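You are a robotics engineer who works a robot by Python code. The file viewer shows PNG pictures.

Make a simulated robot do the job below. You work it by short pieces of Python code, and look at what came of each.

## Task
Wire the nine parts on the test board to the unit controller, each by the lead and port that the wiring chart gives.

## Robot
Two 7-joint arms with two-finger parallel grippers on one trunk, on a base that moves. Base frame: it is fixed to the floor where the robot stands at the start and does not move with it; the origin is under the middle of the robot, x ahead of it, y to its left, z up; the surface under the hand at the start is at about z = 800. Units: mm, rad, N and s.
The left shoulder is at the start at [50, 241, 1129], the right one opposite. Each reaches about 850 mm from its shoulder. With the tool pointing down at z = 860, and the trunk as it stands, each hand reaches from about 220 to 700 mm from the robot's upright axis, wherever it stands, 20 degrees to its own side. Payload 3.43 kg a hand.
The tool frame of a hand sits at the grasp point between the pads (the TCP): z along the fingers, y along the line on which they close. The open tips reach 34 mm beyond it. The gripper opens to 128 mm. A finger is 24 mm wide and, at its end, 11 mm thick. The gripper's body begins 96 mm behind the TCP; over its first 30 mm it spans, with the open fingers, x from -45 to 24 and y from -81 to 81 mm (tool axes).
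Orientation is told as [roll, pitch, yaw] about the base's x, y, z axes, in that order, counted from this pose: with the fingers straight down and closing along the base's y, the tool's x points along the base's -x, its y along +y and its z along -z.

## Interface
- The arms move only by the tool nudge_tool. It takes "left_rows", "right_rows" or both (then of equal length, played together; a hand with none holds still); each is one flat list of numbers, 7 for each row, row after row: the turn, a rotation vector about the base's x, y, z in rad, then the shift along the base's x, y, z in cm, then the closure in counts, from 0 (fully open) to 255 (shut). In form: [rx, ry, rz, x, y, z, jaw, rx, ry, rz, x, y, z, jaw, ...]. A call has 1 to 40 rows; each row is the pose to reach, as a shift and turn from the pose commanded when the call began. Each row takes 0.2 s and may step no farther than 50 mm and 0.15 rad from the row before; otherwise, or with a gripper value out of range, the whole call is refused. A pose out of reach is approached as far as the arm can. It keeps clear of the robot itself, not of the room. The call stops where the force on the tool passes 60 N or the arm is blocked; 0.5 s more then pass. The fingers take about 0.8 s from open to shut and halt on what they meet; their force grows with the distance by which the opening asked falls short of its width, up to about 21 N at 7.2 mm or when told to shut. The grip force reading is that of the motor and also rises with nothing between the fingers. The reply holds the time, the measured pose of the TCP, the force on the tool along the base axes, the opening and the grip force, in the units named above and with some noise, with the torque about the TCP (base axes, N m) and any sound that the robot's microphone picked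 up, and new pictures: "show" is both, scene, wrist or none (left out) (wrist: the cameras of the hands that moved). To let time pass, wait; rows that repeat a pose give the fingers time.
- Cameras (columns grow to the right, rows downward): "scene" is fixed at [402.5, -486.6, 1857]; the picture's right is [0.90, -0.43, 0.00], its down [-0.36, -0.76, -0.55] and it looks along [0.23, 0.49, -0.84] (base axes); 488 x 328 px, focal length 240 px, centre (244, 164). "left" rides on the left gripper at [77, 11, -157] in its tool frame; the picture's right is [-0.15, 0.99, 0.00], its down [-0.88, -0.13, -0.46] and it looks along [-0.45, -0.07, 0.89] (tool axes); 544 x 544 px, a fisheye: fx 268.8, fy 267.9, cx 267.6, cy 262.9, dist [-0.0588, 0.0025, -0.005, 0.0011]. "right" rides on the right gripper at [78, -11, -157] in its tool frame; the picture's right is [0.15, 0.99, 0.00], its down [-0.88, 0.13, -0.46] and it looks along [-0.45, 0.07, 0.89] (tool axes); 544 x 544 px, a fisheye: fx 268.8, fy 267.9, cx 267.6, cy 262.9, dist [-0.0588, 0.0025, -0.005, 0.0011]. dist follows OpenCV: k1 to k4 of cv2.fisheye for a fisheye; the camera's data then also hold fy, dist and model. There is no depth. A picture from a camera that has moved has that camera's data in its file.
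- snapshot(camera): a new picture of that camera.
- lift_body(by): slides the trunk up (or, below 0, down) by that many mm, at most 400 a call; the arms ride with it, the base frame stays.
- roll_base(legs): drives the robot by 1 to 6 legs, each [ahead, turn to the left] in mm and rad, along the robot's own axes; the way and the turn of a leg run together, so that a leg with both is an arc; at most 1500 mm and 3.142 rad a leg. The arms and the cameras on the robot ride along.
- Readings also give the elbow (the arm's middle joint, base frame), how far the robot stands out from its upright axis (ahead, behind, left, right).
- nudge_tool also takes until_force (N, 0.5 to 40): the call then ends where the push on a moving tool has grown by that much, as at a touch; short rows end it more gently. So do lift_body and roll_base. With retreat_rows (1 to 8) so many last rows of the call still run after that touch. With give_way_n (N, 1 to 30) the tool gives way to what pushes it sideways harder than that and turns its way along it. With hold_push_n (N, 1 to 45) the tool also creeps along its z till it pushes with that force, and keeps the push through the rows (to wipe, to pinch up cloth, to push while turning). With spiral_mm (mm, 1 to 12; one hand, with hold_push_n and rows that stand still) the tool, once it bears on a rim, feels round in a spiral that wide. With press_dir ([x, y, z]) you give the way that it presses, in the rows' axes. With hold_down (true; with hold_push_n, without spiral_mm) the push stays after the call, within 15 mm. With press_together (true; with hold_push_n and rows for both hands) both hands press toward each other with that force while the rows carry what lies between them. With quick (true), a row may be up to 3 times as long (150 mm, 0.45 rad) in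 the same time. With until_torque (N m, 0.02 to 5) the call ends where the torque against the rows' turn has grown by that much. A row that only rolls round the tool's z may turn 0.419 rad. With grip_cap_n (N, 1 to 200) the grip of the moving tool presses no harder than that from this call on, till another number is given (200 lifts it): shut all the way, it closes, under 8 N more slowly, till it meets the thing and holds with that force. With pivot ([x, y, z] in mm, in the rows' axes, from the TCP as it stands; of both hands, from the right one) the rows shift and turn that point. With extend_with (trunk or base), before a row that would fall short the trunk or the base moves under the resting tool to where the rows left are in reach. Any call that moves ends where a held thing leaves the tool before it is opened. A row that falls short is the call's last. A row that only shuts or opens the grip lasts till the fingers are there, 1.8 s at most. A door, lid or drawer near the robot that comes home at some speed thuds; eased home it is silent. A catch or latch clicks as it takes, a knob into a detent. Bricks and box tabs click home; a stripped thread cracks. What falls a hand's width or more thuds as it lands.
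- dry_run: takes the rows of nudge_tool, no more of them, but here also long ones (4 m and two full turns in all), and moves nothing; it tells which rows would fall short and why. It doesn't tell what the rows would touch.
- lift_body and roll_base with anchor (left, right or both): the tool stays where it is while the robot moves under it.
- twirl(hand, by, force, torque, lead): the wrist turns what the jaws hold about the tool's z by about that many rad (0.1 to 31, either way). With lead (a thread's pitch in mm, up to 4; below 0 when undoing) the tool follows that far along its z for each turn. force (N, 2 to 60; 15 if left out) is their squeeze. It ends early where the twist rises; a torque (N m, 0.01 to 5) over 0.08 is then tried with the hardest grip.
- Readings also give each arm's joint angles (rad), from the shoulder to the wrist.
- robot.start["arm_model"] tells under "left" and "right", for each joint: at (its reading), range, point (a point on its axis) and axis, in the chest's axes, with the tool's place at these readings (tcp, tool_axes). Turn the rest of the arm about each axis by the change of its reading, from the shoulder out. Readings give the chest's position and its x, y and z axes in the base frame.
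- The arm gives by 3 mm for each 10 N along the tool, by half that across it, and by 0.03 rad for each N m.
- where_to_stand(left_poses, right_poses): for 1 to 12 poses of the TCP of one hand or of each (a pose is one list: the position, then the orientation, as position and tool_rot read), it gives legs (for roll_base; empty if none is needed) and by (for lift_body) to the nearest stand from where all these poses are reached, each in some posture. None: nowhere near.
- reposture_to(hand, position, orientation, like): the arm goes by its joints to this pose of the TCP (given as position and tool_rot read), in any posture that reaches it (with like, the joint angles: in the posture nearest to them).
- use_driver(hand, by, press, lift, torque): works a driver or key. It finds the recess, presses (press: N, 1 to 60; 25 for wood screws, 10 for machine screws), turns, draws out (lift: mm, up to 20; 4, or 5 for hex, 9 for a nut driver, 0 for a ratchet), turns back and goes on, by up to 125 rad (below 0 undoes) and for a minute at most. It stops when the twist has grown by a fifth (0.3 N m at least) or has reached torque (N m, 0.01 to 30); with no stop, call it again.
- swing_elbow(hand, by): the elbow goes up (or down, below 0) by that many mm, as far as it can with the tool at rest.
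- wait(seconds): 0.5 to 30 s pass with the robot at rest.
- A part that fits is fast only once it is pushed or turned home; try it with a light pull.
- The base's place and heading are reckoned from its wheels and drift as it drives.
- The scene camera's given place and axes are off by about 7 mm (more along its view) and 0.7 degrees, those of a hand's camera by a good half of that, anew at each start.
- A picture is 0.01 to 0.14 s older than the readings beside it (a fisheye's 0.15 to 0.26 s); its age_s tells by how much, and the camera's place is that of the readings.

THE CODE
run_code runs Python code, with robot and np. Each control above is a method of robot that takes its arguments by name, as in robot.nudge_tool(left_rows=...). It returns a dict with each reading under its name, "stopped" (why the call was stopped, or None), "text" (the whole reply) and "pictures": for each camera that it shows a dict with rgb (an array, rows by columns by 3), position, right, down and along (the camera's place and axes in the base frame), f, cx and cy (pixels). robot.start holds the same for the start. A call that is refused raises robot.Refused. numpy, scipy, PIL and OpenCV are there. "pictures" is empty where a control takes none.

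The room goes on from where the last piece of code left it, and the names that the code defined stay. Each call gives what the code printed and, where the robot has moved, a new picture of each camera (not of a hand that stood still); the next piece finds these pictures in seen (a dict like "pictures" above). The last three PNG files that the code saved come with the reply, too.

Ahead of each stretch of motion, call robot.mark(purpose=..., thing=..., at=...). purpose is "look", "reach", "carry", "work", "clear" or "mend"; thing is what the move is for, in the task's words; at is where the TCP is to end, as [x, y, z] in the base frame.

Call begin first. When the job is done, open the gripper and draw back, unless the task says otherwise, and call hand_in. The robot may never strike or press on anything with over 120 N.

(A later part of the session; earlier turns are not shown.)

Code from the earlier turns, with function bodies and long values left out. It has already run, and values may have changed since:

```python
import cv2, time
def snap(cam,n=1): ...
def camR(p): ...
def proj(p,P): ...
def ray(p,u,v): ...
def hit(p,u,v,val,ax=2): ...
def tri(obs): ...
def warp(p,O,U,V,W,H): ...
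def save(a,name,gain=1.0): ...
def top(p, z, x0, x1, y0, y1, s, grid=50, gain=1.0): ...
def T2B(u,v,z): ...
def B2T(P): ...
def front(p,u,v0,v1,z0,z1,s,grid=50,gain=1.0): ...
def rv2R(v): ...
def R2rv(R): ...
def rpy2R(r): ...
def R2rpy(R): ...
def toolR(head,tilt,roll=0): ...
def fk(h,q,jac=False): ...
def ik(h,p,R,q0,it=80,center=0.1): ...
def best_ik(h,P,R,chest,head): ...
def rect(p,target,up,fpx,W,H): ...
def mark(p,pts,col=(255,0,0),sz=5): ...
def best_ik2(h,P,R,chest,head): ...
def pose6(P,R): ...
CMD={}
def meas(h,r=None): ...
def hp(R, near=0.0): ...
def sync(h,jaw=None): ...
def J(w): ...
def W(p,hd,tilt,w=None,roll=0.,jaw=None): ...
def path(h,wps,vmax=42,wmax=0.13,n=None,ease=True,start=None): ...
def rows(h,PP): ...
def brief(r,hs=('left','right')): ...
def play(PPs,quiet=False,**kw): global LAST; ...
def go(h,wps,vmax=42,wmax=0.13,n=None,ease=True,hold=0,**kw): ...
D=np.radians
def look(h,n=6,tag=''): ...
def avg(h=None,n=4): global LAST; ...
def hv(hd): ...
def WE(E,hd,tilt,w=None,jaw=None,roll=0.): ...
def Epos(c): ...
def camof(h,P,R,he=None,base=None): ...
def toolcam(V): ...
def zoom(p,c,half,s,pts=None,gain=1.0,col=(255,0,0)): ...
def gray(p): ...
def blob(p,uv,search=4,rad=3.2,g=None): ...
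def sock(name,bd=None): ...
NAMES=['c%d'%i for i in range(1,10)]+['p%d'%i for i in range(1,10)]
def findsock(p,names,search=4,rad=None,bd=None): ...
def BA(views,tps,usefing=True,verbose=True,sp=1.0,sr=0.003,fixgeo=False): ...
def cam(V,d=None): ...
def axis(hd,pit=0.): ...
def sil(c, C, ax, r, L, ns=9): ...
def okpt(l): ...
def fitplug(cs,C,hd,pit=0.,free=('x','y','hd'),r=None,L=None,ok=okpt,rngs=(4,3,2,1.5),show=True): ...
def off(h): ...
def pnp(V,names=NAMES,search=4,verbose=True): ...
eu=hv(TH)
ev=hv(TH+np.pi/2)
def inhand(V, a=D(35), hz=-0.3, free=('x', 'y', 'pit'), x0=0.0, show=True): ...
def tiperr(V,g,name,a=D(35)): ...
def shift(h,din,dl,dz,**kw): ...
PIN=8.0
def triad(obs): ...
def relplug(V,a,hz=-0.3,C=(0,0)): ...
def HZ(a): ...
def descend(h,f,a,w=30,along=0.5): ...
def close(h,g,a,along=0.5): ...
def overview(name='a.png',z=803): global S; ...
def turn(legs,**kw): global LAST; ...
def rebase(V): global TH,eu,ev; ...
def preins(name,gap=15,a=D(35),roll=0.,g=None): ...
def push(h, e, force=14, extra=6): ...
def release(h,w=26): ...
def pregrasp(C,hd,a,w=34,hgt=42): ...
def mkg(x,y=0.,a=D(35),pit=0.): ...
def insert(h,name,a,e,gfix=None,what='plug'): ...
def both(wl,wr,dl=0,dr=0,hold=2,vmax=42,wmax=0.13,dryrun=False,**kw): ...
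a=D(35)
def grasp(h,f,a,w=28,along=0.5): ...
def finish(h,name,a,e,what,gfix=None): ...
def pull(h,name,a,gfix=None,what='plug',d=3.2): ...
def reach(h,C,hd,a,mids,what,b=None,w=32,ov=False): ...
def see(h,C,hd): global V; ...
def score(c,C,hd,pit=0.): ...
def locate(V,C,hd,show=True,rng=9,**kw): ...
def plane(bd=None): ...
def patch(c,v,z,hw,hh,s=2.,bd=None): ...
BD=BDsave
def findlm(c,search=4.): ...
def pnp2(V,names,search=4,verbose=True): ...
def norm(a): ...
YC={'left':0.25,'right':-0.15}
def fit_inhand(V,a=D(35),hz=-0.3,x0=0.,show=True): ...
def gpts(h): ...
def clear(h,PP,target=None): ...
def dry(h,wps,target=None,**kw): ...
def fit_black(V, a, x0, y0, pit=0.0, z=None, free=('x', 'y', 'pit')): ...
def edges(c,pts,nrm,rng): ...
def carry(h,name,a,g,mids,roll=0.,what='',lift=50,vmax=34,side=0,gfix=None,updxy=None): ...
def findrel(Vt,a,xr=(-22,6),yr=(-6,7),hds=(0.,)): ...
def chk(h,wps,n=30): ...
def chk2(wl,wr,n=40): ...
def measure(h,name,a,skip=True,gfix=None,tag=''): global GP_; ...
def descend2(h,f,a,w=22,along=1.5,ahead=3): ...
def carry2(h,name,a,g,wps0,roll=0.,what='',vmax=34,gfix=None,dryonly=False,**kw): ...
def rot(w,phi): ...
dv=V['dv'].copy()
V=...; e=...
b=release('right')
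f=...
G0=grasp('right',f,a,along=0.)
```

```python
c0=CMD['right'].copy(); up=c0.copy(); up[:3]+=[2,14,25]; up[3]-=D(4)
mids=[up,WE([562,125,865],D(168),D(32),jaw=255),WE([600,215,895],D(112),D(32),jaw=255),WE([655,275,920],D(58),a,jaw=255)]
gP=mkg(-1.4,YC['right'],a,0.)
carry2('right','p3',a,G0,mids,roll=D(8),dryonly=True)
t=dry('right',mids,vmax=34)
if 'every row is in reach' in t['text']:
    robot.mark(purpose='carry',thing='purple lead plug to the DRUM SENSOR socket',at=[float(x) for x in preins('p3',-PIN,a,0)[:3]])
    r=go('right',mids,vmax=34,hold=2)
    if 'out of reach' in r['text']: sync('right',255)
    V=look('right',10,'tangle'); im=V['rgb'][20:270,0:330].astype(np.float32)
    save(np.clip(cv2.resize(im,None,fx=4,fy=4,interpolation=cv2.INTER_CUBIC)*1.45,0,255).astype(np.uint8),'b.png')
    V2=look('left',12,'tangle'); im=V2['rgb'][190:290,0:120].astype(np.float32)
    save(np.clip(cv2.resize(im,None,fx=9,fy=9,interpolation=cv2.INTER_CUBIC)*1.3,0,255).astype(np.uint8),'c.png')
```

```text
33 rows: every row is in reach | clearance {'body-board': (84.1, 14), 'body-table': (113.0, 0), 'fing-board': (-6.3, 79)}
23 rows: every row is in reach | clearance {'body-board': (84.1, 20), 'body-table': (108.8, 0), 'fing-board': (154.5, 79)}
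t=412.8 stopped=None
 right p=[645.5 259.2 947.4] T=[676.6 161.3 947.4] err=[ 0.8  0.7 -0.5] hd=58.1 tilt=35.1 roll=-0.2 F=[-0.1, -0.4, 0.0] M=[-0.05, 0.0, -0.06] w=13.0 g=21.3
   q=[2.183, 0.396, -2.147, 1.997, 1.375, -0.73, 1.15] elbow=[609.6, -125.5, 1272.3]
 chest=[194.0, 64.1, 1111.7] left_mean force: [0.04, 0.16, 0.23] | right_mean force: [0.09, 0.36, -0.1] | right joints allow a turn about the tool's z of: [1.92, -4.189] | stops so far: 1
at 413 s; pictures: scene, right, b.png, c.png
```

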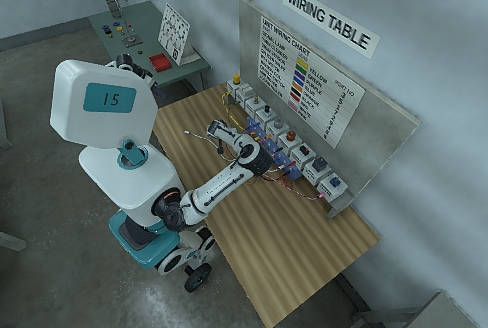

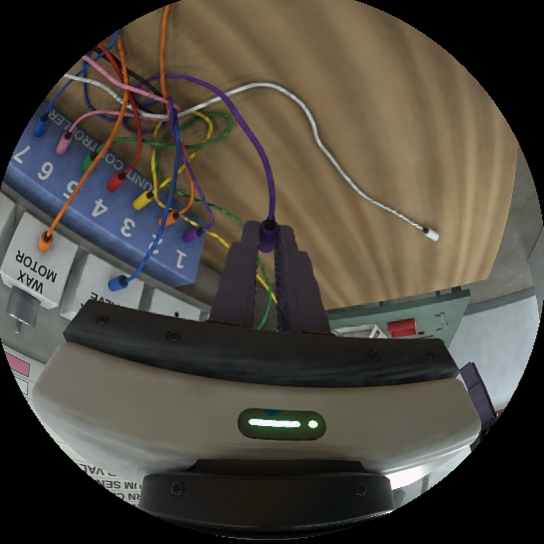

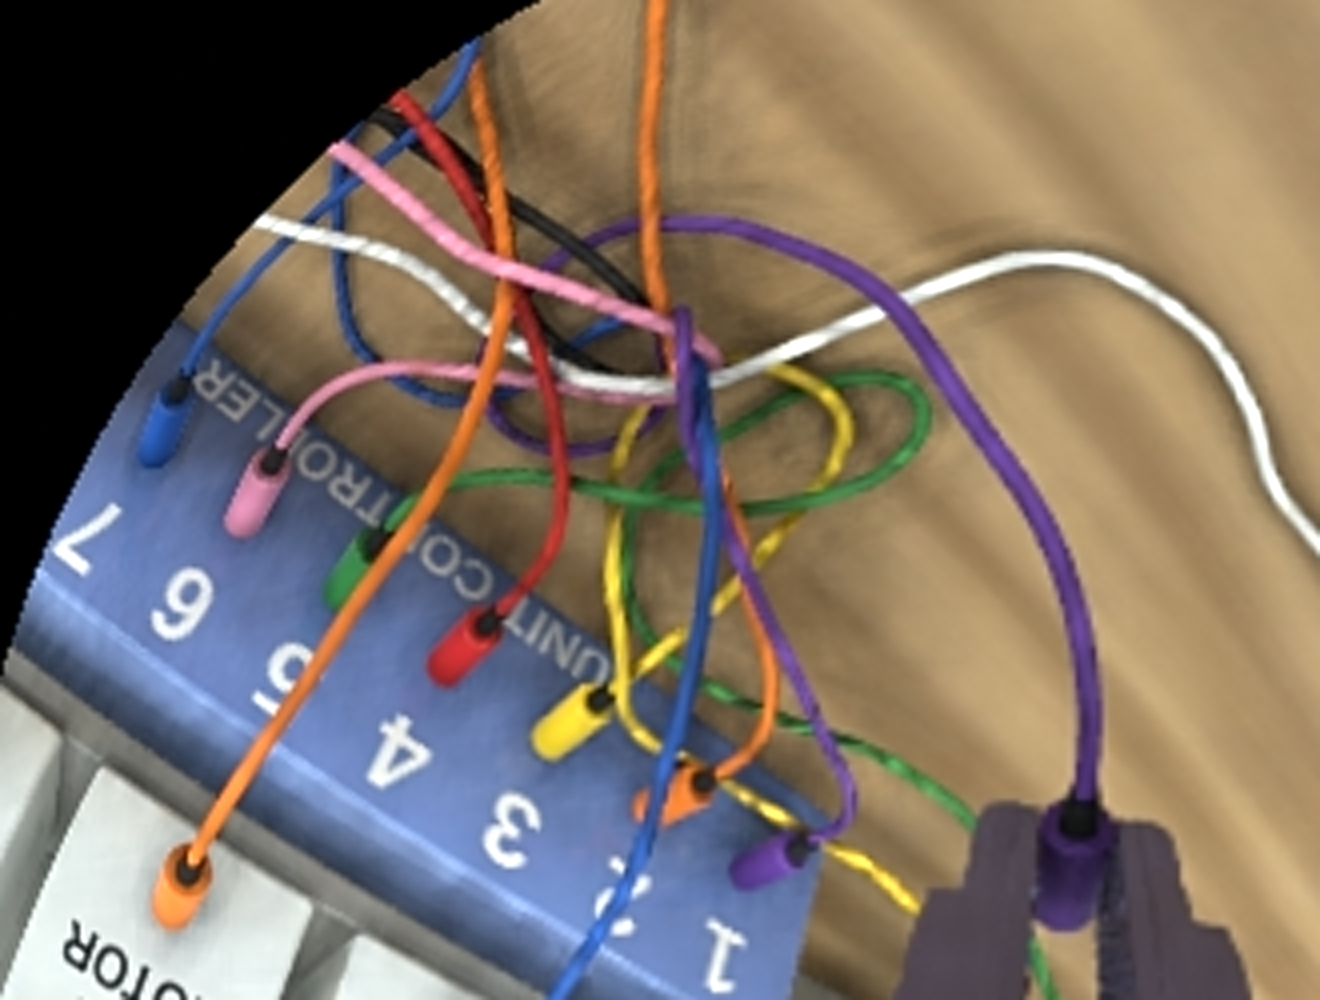

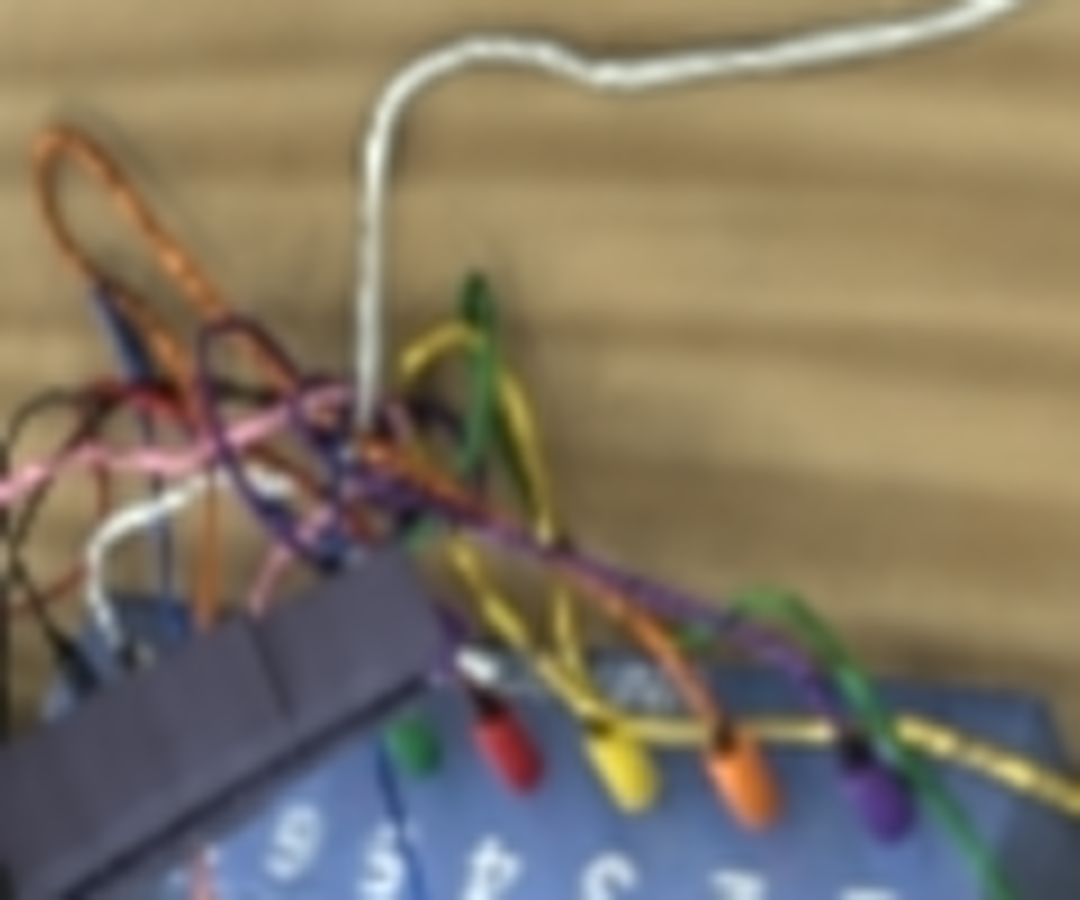

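```python
ro=D(5)
m2=preins('p3',55,a,ro,gP); m2[2]+=0; m2[:3]-=5*ev; m2[3]+=D(6)
wps=[m2,preins('p3',26,a,ro,gP),preins('p3',12,a,ro,gP)]
t=dry('right',wps+[preins('p3',-17,a,ro,gP)],vmax=12,target='p3')
if 'every row is in reach' in t['text']:
    r=go('right',wps,vmax=12,hold=2,until_force=3)
    if not r['stopped']:
        V,g,e=measure('right','p3',a,skip=False)
        c=cam(V); im=zoom(c,(268,245),60,8,proj(c,[sock(n) for n in NAMES]),1.3); save(np.hstack([im,np.vstack([g['im'],g['im']*0])]),'c.png')
    V2=look('left',12,'tangle'); im=V2['rgb'][190:290,0:120].astype(np.float32)
    save(np.clip(cv2.resize(im,None,fx=9,fy=9,interpolation=cv2.INTER_CUBIC)*1.3,0,255).astype(np.uint8),'b.png')
```

```text
18 rows: every row is in reach | clearance {'body-board': (85.0, 79), 'body-table': (213.5, 0), 'fing-board': (-6.2, 79)}
t=419.9 stopped=None
 right p=[767.5 347.  980.8] T=[810.2 230.2 980.8] err=[0.6 0.9 1.1] hd=8.6 tilt=34.9 roll=5.1 F=[0.1, -0.5, -1.5] M=[-0.01, 0.03, -0.02] w=13.0 g=21.3
   q=[2.019, -0.073, -2.1, 1.127, 1.613, -1.124, 1.525] elbow=[580.4, 20.9, 1233.5]
 chest=[193.8, 62.8, 1110.3] left_mean force: [-0.03, 0.35, -0.26] | right_mean force: [-0.19, -0.61, -0.35] | right joints allow a turn about the tool's z of: [1.396, -4.538] | stops so far: 1
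in hand {'x': -1.86, 'y': -0.04, 'z': -0.28, 'hd': 0.0, 'pit': -1.78, 'rms': 0.51} tip [20.13 -0.04 -0.97]
 marks d1 l1 d2 d3 d4 l4 d5 l5 d6 l6 d8 rms 0.46 dv [ 3.009  0.26  -1.041  0.     0.    -0.009]
tip - socket (in, left, up) [-8.78  0.55 -0.65] axis yaw/pitch deg [-0.2 -1.9]
at 420 s; pictures: scene, right, c.png, b.png
```

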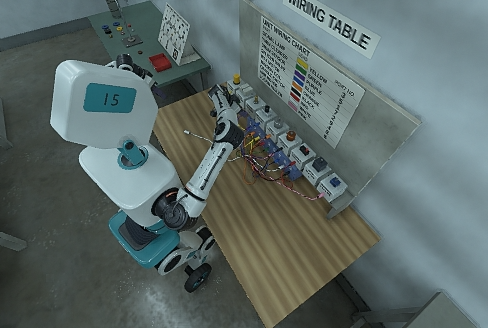

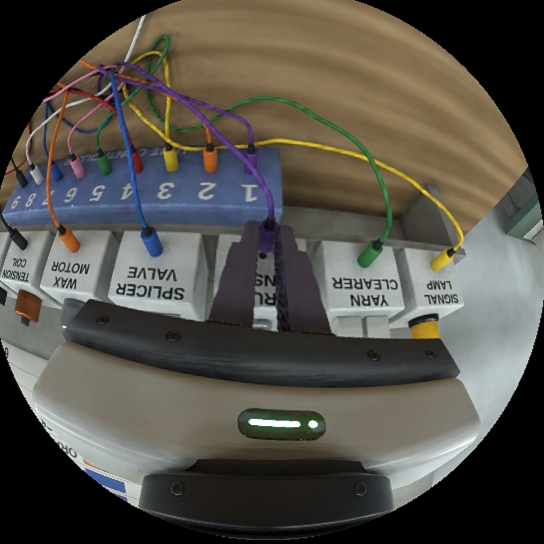

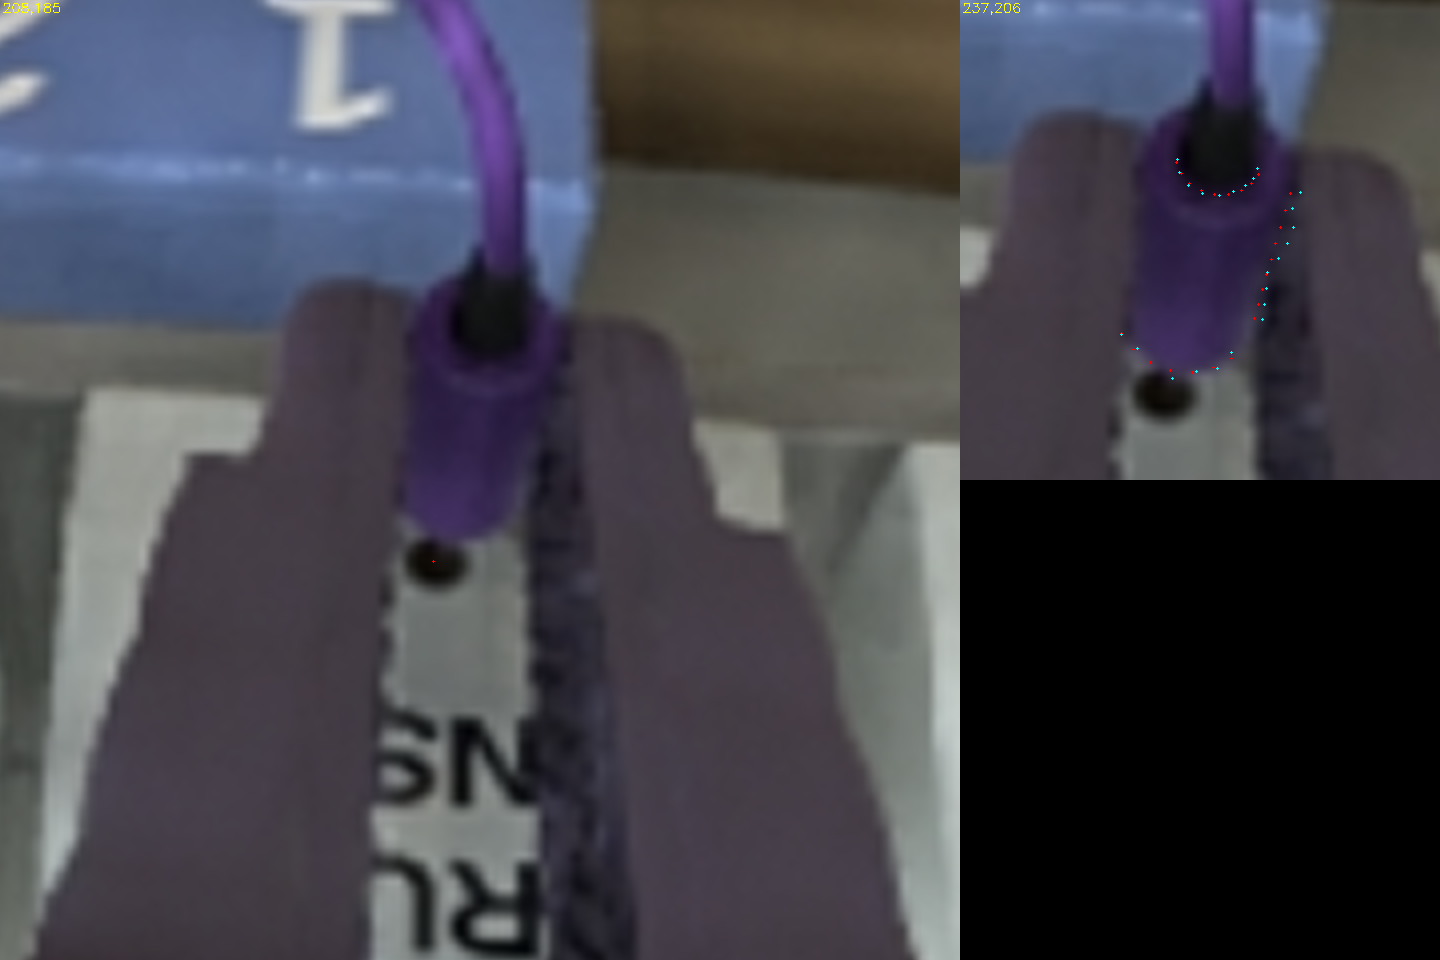

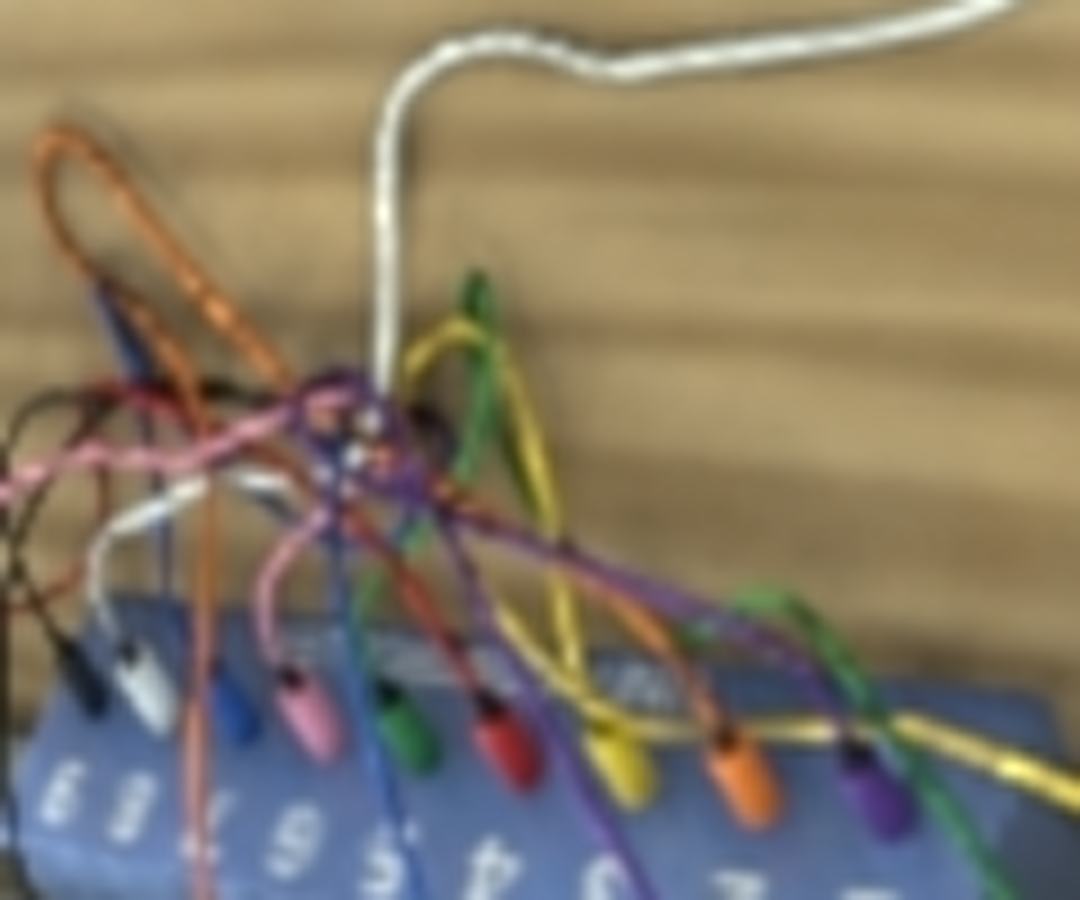

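```python
gf=mkg(-1.6,YC['right'],a,D(-1.0)); e=tiperr(V,gf,'p3',a)
V,g,e=finish('right','p3',a,e,'purple lead plug in the DRUM SENSOR socket',gf)
g2=fit_inhand(V,a,HZ(a),x0=-1.6)
V2=look('left',8,'white'); fw=locate(V2,[486,485],D(130),rng=15); save(fw['im'],'b.png'); overview()
```

```text
tip - socket (in, left, up) [-8.52  0.49 -0.35] axis yaw/pitch deg [-0.3 -1.1]
 marks l1 d2 d3 l4 d5 l5 d6 d8 rms 0.17 dv [ 2.325  0.634  0.937  0.001 -0.    -0.007]
tip - socket (in, left, up) [-3.72  0.56 -0.24] axis yaw/pitch deg [-0.3 -1. ]
t=424.4 stopped=stopped in row 14 (right hand): the force on the tool changed by as much as was asked; the commanded pose now lies on the row's line, as far along as the tool got
 right p=[784.6 348.  980.3] T=[827.3 228.7 980.3] err=[-7.7 -0.9  0.1] hd=8.5 tilt=34.5 roll=5.1 F=[-2.8, -0.4, -0.1] M=[0.0, 0.02, -0.02] w=13.0 g=21.6
   q=[1.997, -0.086, -2.108, 1.04, 1.644, -1.115, 1.449] elbow=[577.3, 26.5, 1226.4]
 chest=[193.7, 62.9, 1110.3] right joints allow a turn about the tool's z of: [1.571, -4.363] | heard: snap | stops so far: 1 | stopped in row 14 (right hand): the force on the tool changed by as much as was asked; the commanded pose now lies on the row's line, as far along as the tool got
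 marks d1 l1 d2 d3 d4 l4 d5 l5 d6 rms 0.44 dv [ 2.406  1.203  0.232  0.    -0.001 -0.007]
tip - socket (in, left, up) [7.91 0.06 0.18] axis yaw/pitch deg [-0.2 -1.4]
pull: force along pin 1.5 N, side 1.4, up -0.5 []
 marks l1 d2 d3 l4 d5 l5 d6 rms 0.18 dv [ 2.305  1.405  0.426 -0.001 -0.001 -0.01 ]
tip - socket (in, left, up) [7.87 0.13 0.28] axis yaw/pitch deg [-0.5 -0.8]
DONE ['c3', 'p1', 'c9', 'c7', 'c6', 'c8', 'c5', 'c1', 'p2', 'p6', 'c4', 'c2', 'p5', 'p7', 'p4', 'p9', 'p3']
in hand {'x': -1.83, 'y': 0.08, 'z': -0.28, 'hd': 0.0, 'pit': -1.98, 'rms': 0.35} tip [20.15  0.08 -1.04]
{'x': 482.82, 'y': 484.1, 'z': 807.0, 'hd': 133.15, 'pit': 0.0, 'r': 7.0, 'L': 26.6, 'rms': 0.18}
at 426 s; pictures: scene, right, c.png, b.png, a.png
```

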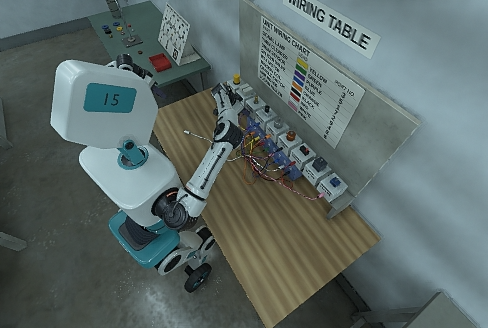

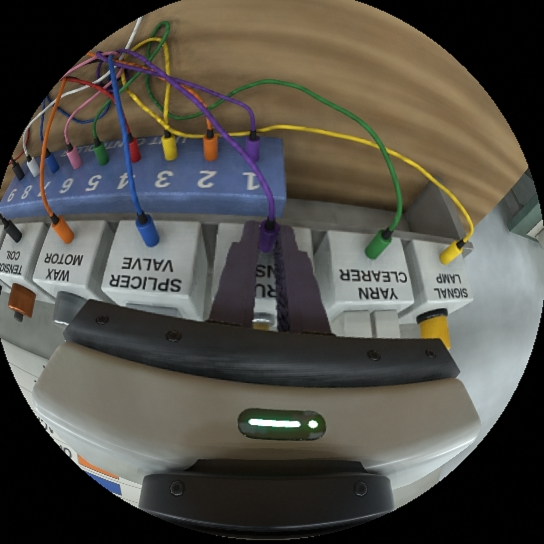

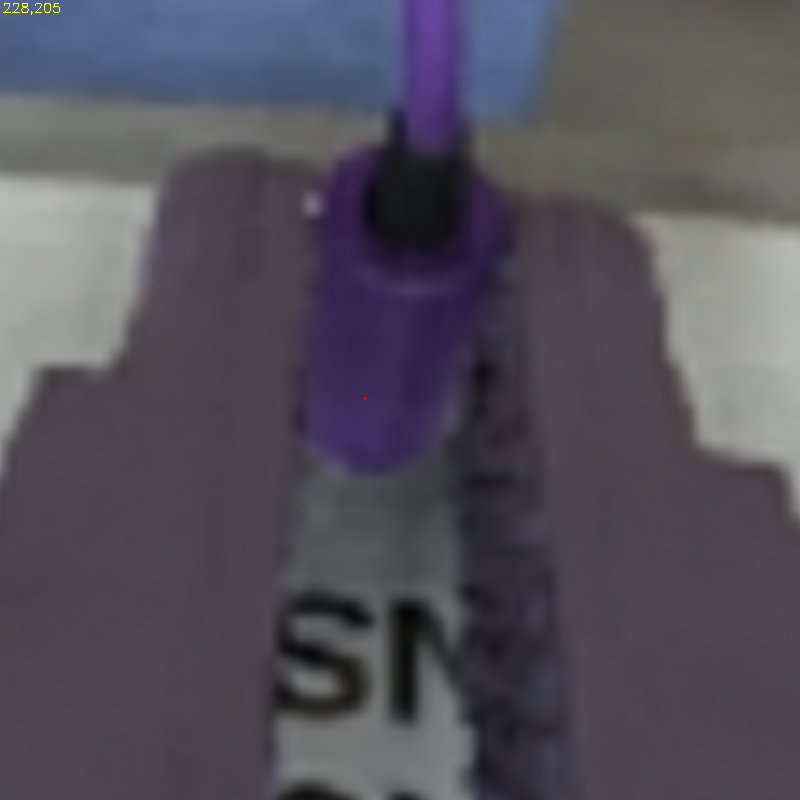

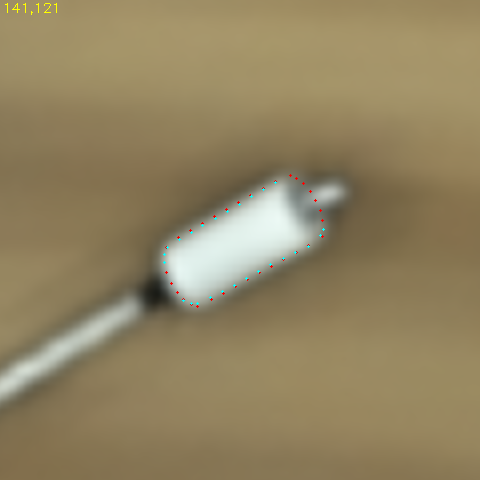

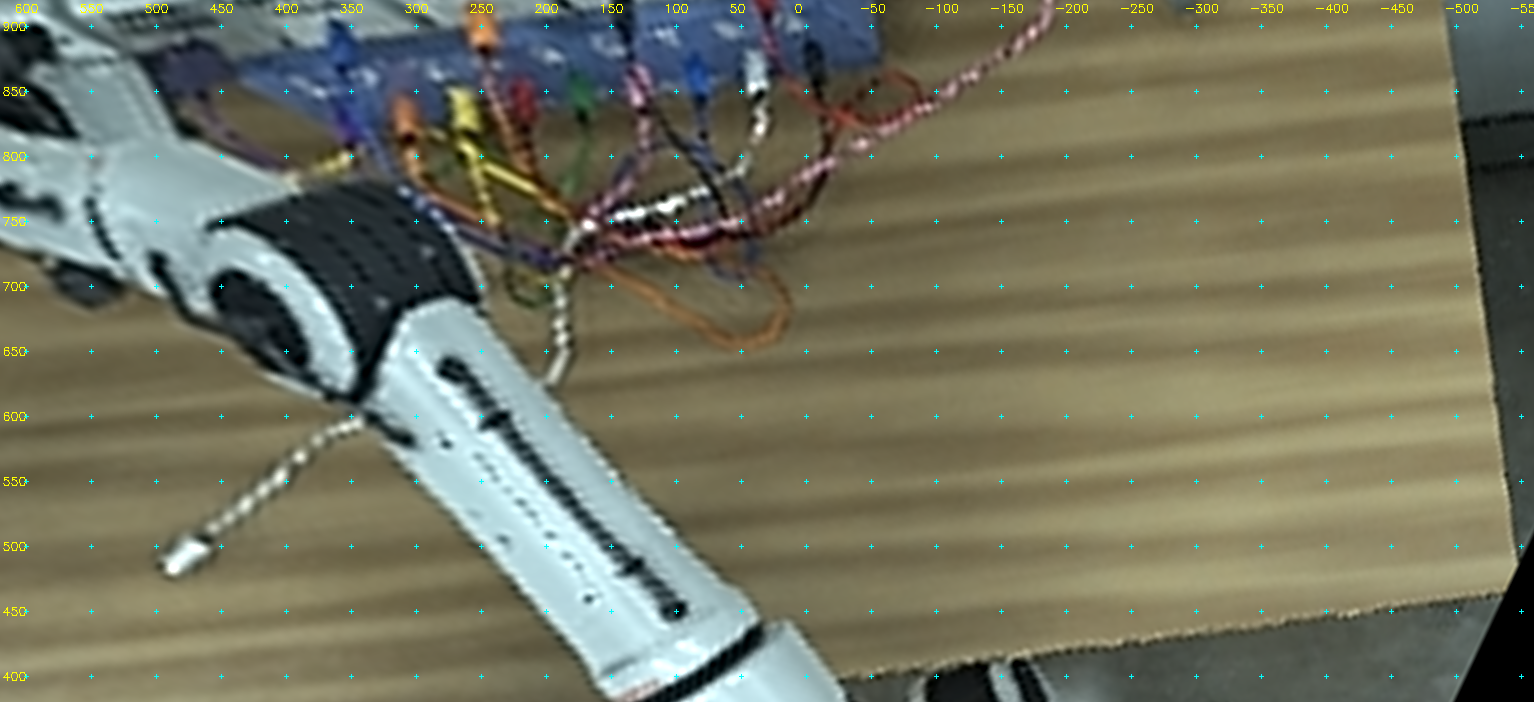

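```python
c=CMD['right'].copy(); c[:3]-=1.6*eu
robot.mark(purpose='work',thing='light pull on the purple lead plug',at=[float(x) for x in c[:3]])
r=play({'right':np.array([c,c,c,c])},quiet=True); F=np.array(r['right_mean force']); print('pull',F@eu,F@ev,F[2],[l for l in r['text'].split('\n') if 'heard' in l])
V,g,e=measure('right','p3',a,gfix=gf); g2=fit_inhand(V,a,HZ(a),x0=-1.6)
CW=fw['C'].copy(); hW=fw['hd']
m_in=[W([690,350,1010],D(35),D(32),30),W([570,410,950],D(100),a,32)]
for off in (0,8,15):
    print(off,chk('right',m_in+[pregrasp(CW+[0,off,0],hW,a,32),WE(CW+[0,off,0],hW,a,32)])[:330])
for phi in (0.1,0.15,0.2):
    print('phi',phi,chk('right',m_in[:1]+[rot(x,phi) for x in (m_in[1],pregrasp(CW+[0,15,0],hW,a,32),WE(CW+[0,15,0],hW,a,32))])[:200])
    print('   p8',chk('right',[W([690,200,1020],D(30),D(25),24),rot(WE([720,-40,960],D(22),D(21),jaw=255),phi),rot(preins('p8',55,a),phi),rot(preins('p8',-25,a),phi)])[:200])
```

```text
pull 5.68173833398467 2.783891072604873 -0.95 []
 marks d1 l1 d2 d3 l4 d5 l5 d6 rms 0.49 dv [ 2.18   0.748  0.144  0.002 -0.001 -0.008]
tip - socket (in, left, up) [7.9  0.01 0.22] axis yaw/pitch deg [-0.5 -0.7]
in hand {'x': -2.01, 'y': 0.19, 'z': -0.28, 'hd': 0.0, 'pit': -2.03, 'rms': 0.4} tip [19.98  0.19 -1.06]
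0 every row is in reach
8 every row is in reach
15 every row is in reach
phi 0.1 every row is in reach
   p8 every row is in reach
phi 0.15 every row is in reach
   p8 every row is in reach
phi 0.2 every row is in reach
   p8 every row is in reach
at 426 s; pictures: scene
```

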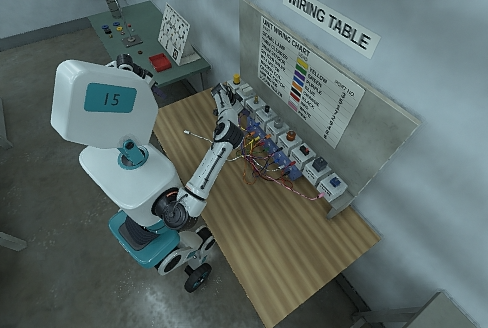

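```python
b=release('right')
f=reach('right',CW,hW,a,m_in,'white lead plug',b,w=32)
```

```text
opened 26.1 [0.5, -0.7, 0.5]
22 rows: every row is in reach | clearance {'body-board': (128.6, 0), 'body-table': (99.7, 79), 'fing-board': (9.5, 0)}
t=432.1 stopped=None
 right p=[506.2 461.4 877.2] T=[568.6 381.9 877.2] err=[0.5 1.7 0.3] hd=133.0 tilt=35.1 roll=0.2 F=[-0.4, 0.3, -0.2] M=[0.01, 0.0, -0.01] w=31.8 g=0.1
   q=[1.494, -0.185, -1.597, 0.946, 1.979, -1.089, -0.876] elbow=[582.0, 63.9, 1086.8]
 chest=[193.2, 62.0, 1110.5] left_mean force: [-0.05, 0.18, -0.1] | right_mean force: [-0.2, -0.2, 0.4] | right joints allow a turn about the tool's z of: [4.189, -2.094] | stops so far: 1
{'x': 483.7, 'y': 485.3, 'z': 807.0, 'hd': 132.56, 'pit': 0.0, 'r': 7.0, 'L': 26.6, 'rms': 0.29}
at 432 s; pictures: scene, right, b.png, c.png, a.png
```

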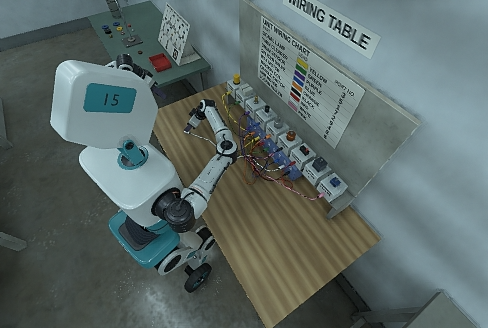

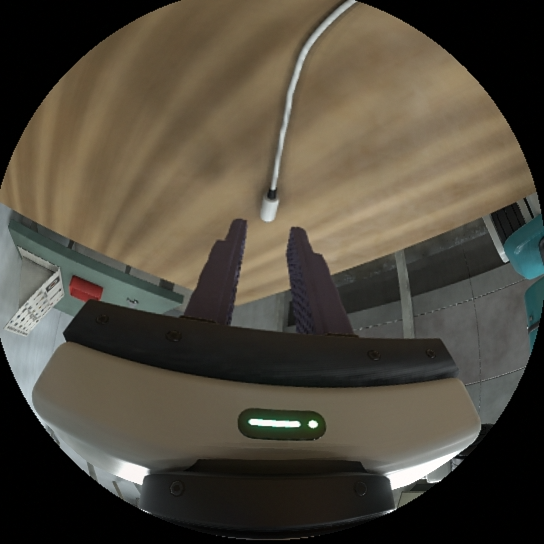

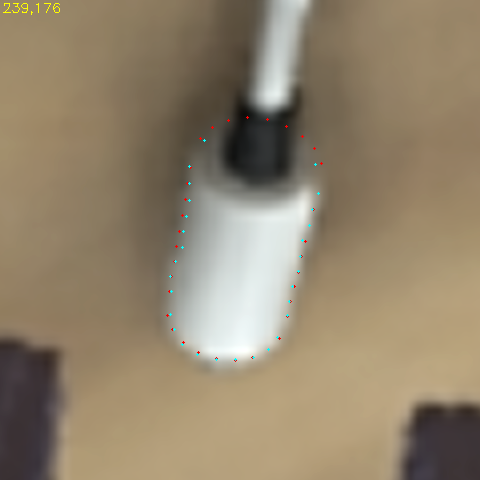

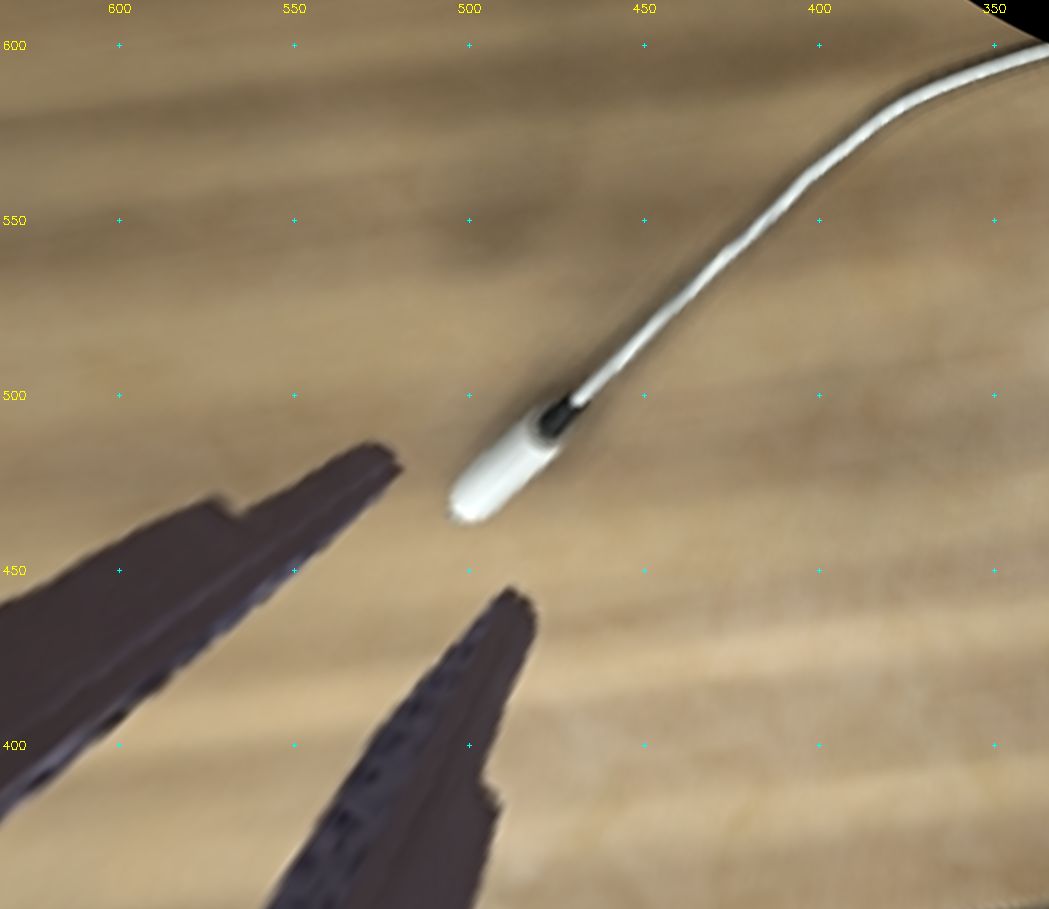

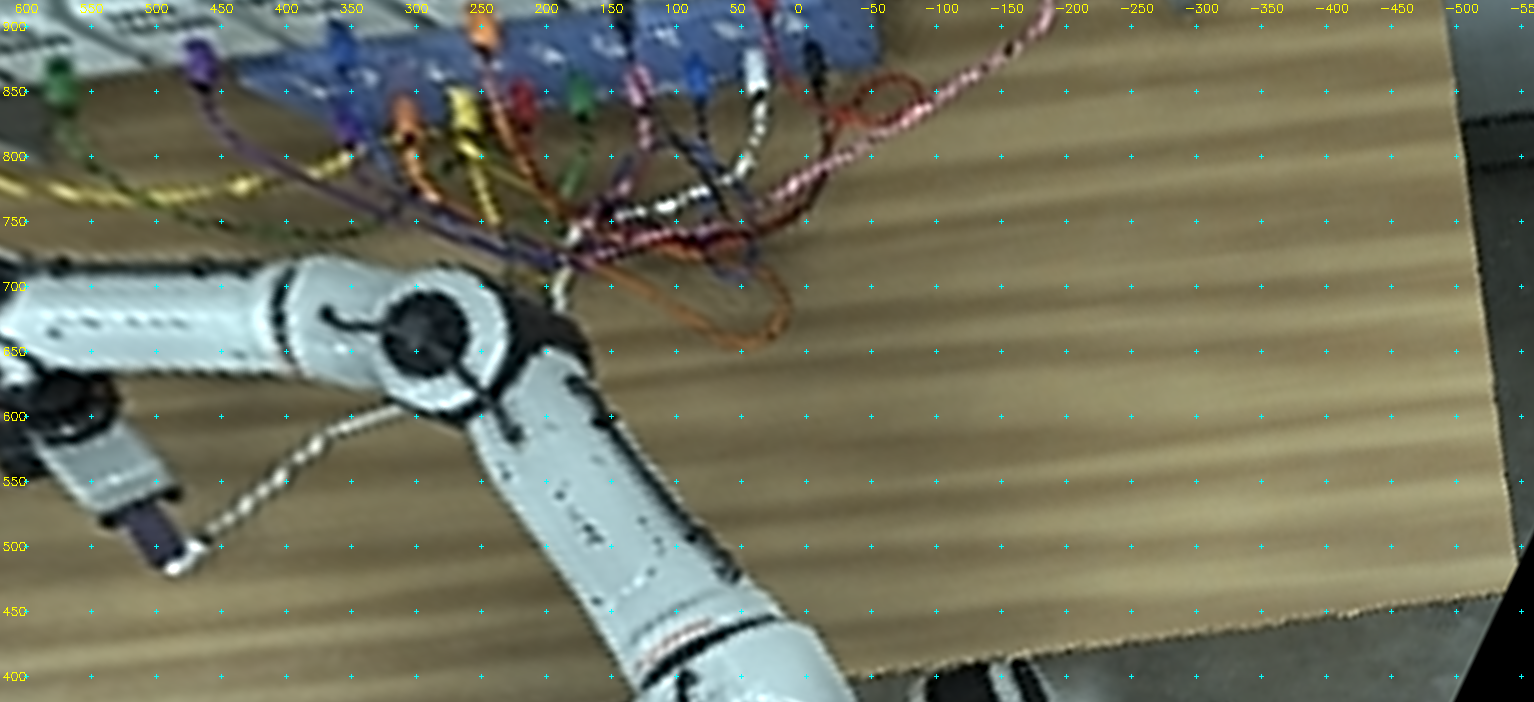

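```python
G0=grasp('right',f,a,along=0.)
```

```text
t=435.9 stopped=stopped in row 10 (right hand): the force on the tool changed by as much as was asked; the commanded pose now lies on the row's line, as far along as the tool got
 right p=[497.1 472.3 834. ] T=[561.2 394.  834. ] err=[0.2 1.4 2.1] hd=132.6 tilt=34.7 roll=0.1 F=[0.0, 0.5, -0.1] M=[0.03, 0.01, 0.01] w=27.7 g=0.1
   q=[1.431, -0.25, -1.653, 0.862, 1.972, -1.031, -0.915] elbow=[566.2, 76.4, 1066.6]
 chest=[192.4, 62.2, 1109.1] right joints allow a turn about the tool's z of: [4.014, -2.094] | stops so far: 1 | stopped in row 10 (right hand): the force on the tool changed by as much as was asked; the commanded pose now lies on the row's line, as far along as the tool got
{'x': -0.21, 'y': 1.49, 'z': -0.28, 'hd': -0.22, 'pit': 0.0, 'r': 7.0, 'L': 26.6, 'rms': 0.28}
E [483.9 486.7 806.1] aim [483.7 485.3 807.6]
t=437.1 stopped=None
 right p=[496.9 471.2 834.8] T=[560.9 392.9 834.8] err=[ 0.9 -0.1  0.8] hd=132.6 tilt=34.7 roll=0.1 F=[-0.7, 0.1, 0.7] M=[0.0, -0.05, 0.01] w=12.8 g=20.8
   q=[1.433, -0.243, -1.655, 0.878, 1.969, -1.028, -0.906] elbow=[564.9, 74.8, 1068.9]
 chest=[192.4, 62.2, 1109.1] left_mean force: [-0.1, -0.03, 0.23] | right_mean force: [0.32, -0.04, 0.34] | right joints allow a turn about the tool's z of: [4.014, -2.094] | stops so far: 1
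in hand {'x': -0.52, 'y': -0.14, 'z': -0.28, 'hd': 0.0, 'pit': 0.54, 'rms': 0.2} tip [21.48 -0.14 -0.07]
at 437 s; pictures: scene, right, b.png
```

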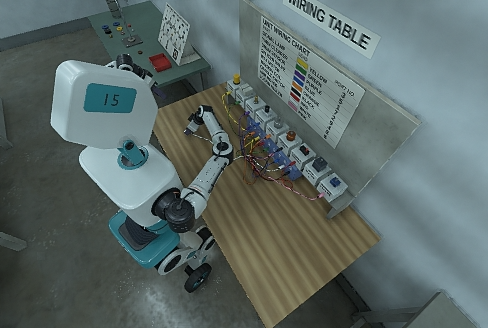

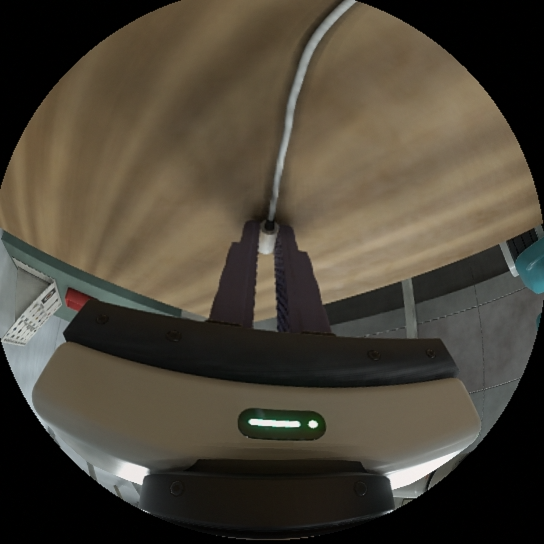

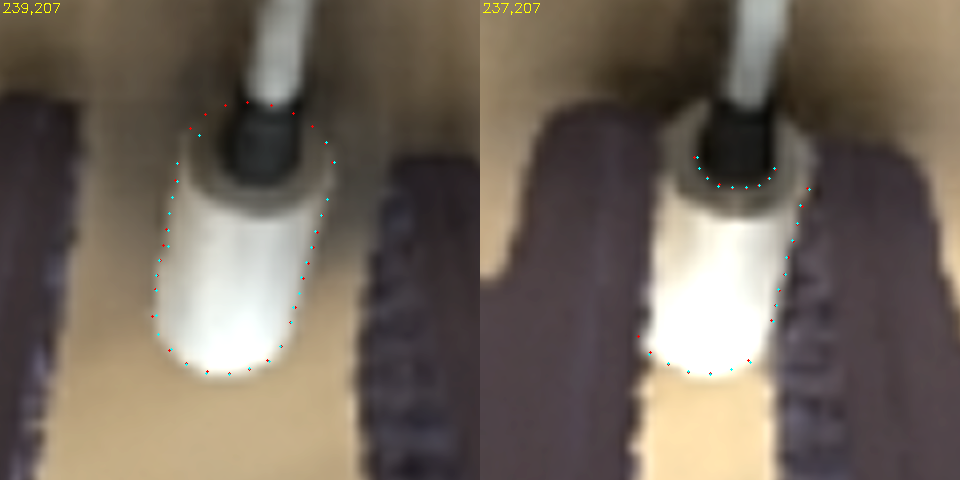

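```python
c0=CMD['right'].copy(); up=c0.copy(); up[:3]+=[6,-14,40]; up[3]-=D(3)
mids=[up,WE([535,335,900],D(98),D(32),jaw=255),WE([592,130,935],D(56),D(24),jaw=255),WE([690,-15,962],D(25),D(21),jaw=255),WE([780,-108,966],D(11),D(29),jaw=255)]
carry2('right','p8',a,G0,mids,dryonly=True)
t=dry('right',mids,vmax=34)
if 'every row is in reach' in t['text']:
    robot.mark(purpose='carry',thing='white lead plug to the ARM MOTOR socket',at=[float(x) for x in preins('p8',-PIN,a,0)[:3]])
    r=go('right',mids,vmax=34,hold=2)
    if 'out of reach' in r['text']: sync('right',255)
    V=look('right',10,'tangle'); im=V['rgb'][100:345,230:544].astype(np.float32)
    save(np.clip(cv2.resize(im,None,fx=4,fy=4,interpolation=cv2.INTER_CUBIC)*1.45,0,255).astype(np.uint8),'b.png')
    overview()
```

```text
27 rows: every row is in reach | clearance {'body-board': (85.9, 79), 'body-table': (109.6, 0), 'fing-board': (-5.4, 79)}
23 rows: every row is in reach | clearance {'body-board': (167.0, 0), 'body-table': (108.2, 0), 'fing-board': (94.8, 79)}
t=442.2 stopped=None
 right p=[ 763.2 -112.1  994.8] T=[ 738.4 -223.2  994.8] err=[-0.6 -1.  -0.9] hd=11.1 tilt=29.0 roll=0.1 F=[-0.1, 1.1, 0.0] M=[0.02, 0.01, 0.0] w=12.9 g=21.2
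   q=[2.363, 1.452, -2.075, 2.152, 1.396, -1.454, 0.929] elbow=[512.1, -392.2, 1143.2]
 chest=[193.6, 63.4, 1109.4] left_mean force: [0.68, -0.44, -0.13] | right_mean force: [0.35, 0.03, -0.43] | right joints allow a turn about the tool's z of: [1.92, -3.84] | stops so far: 1
at 442 s; pictures: scene, right, b.png, a.png
```

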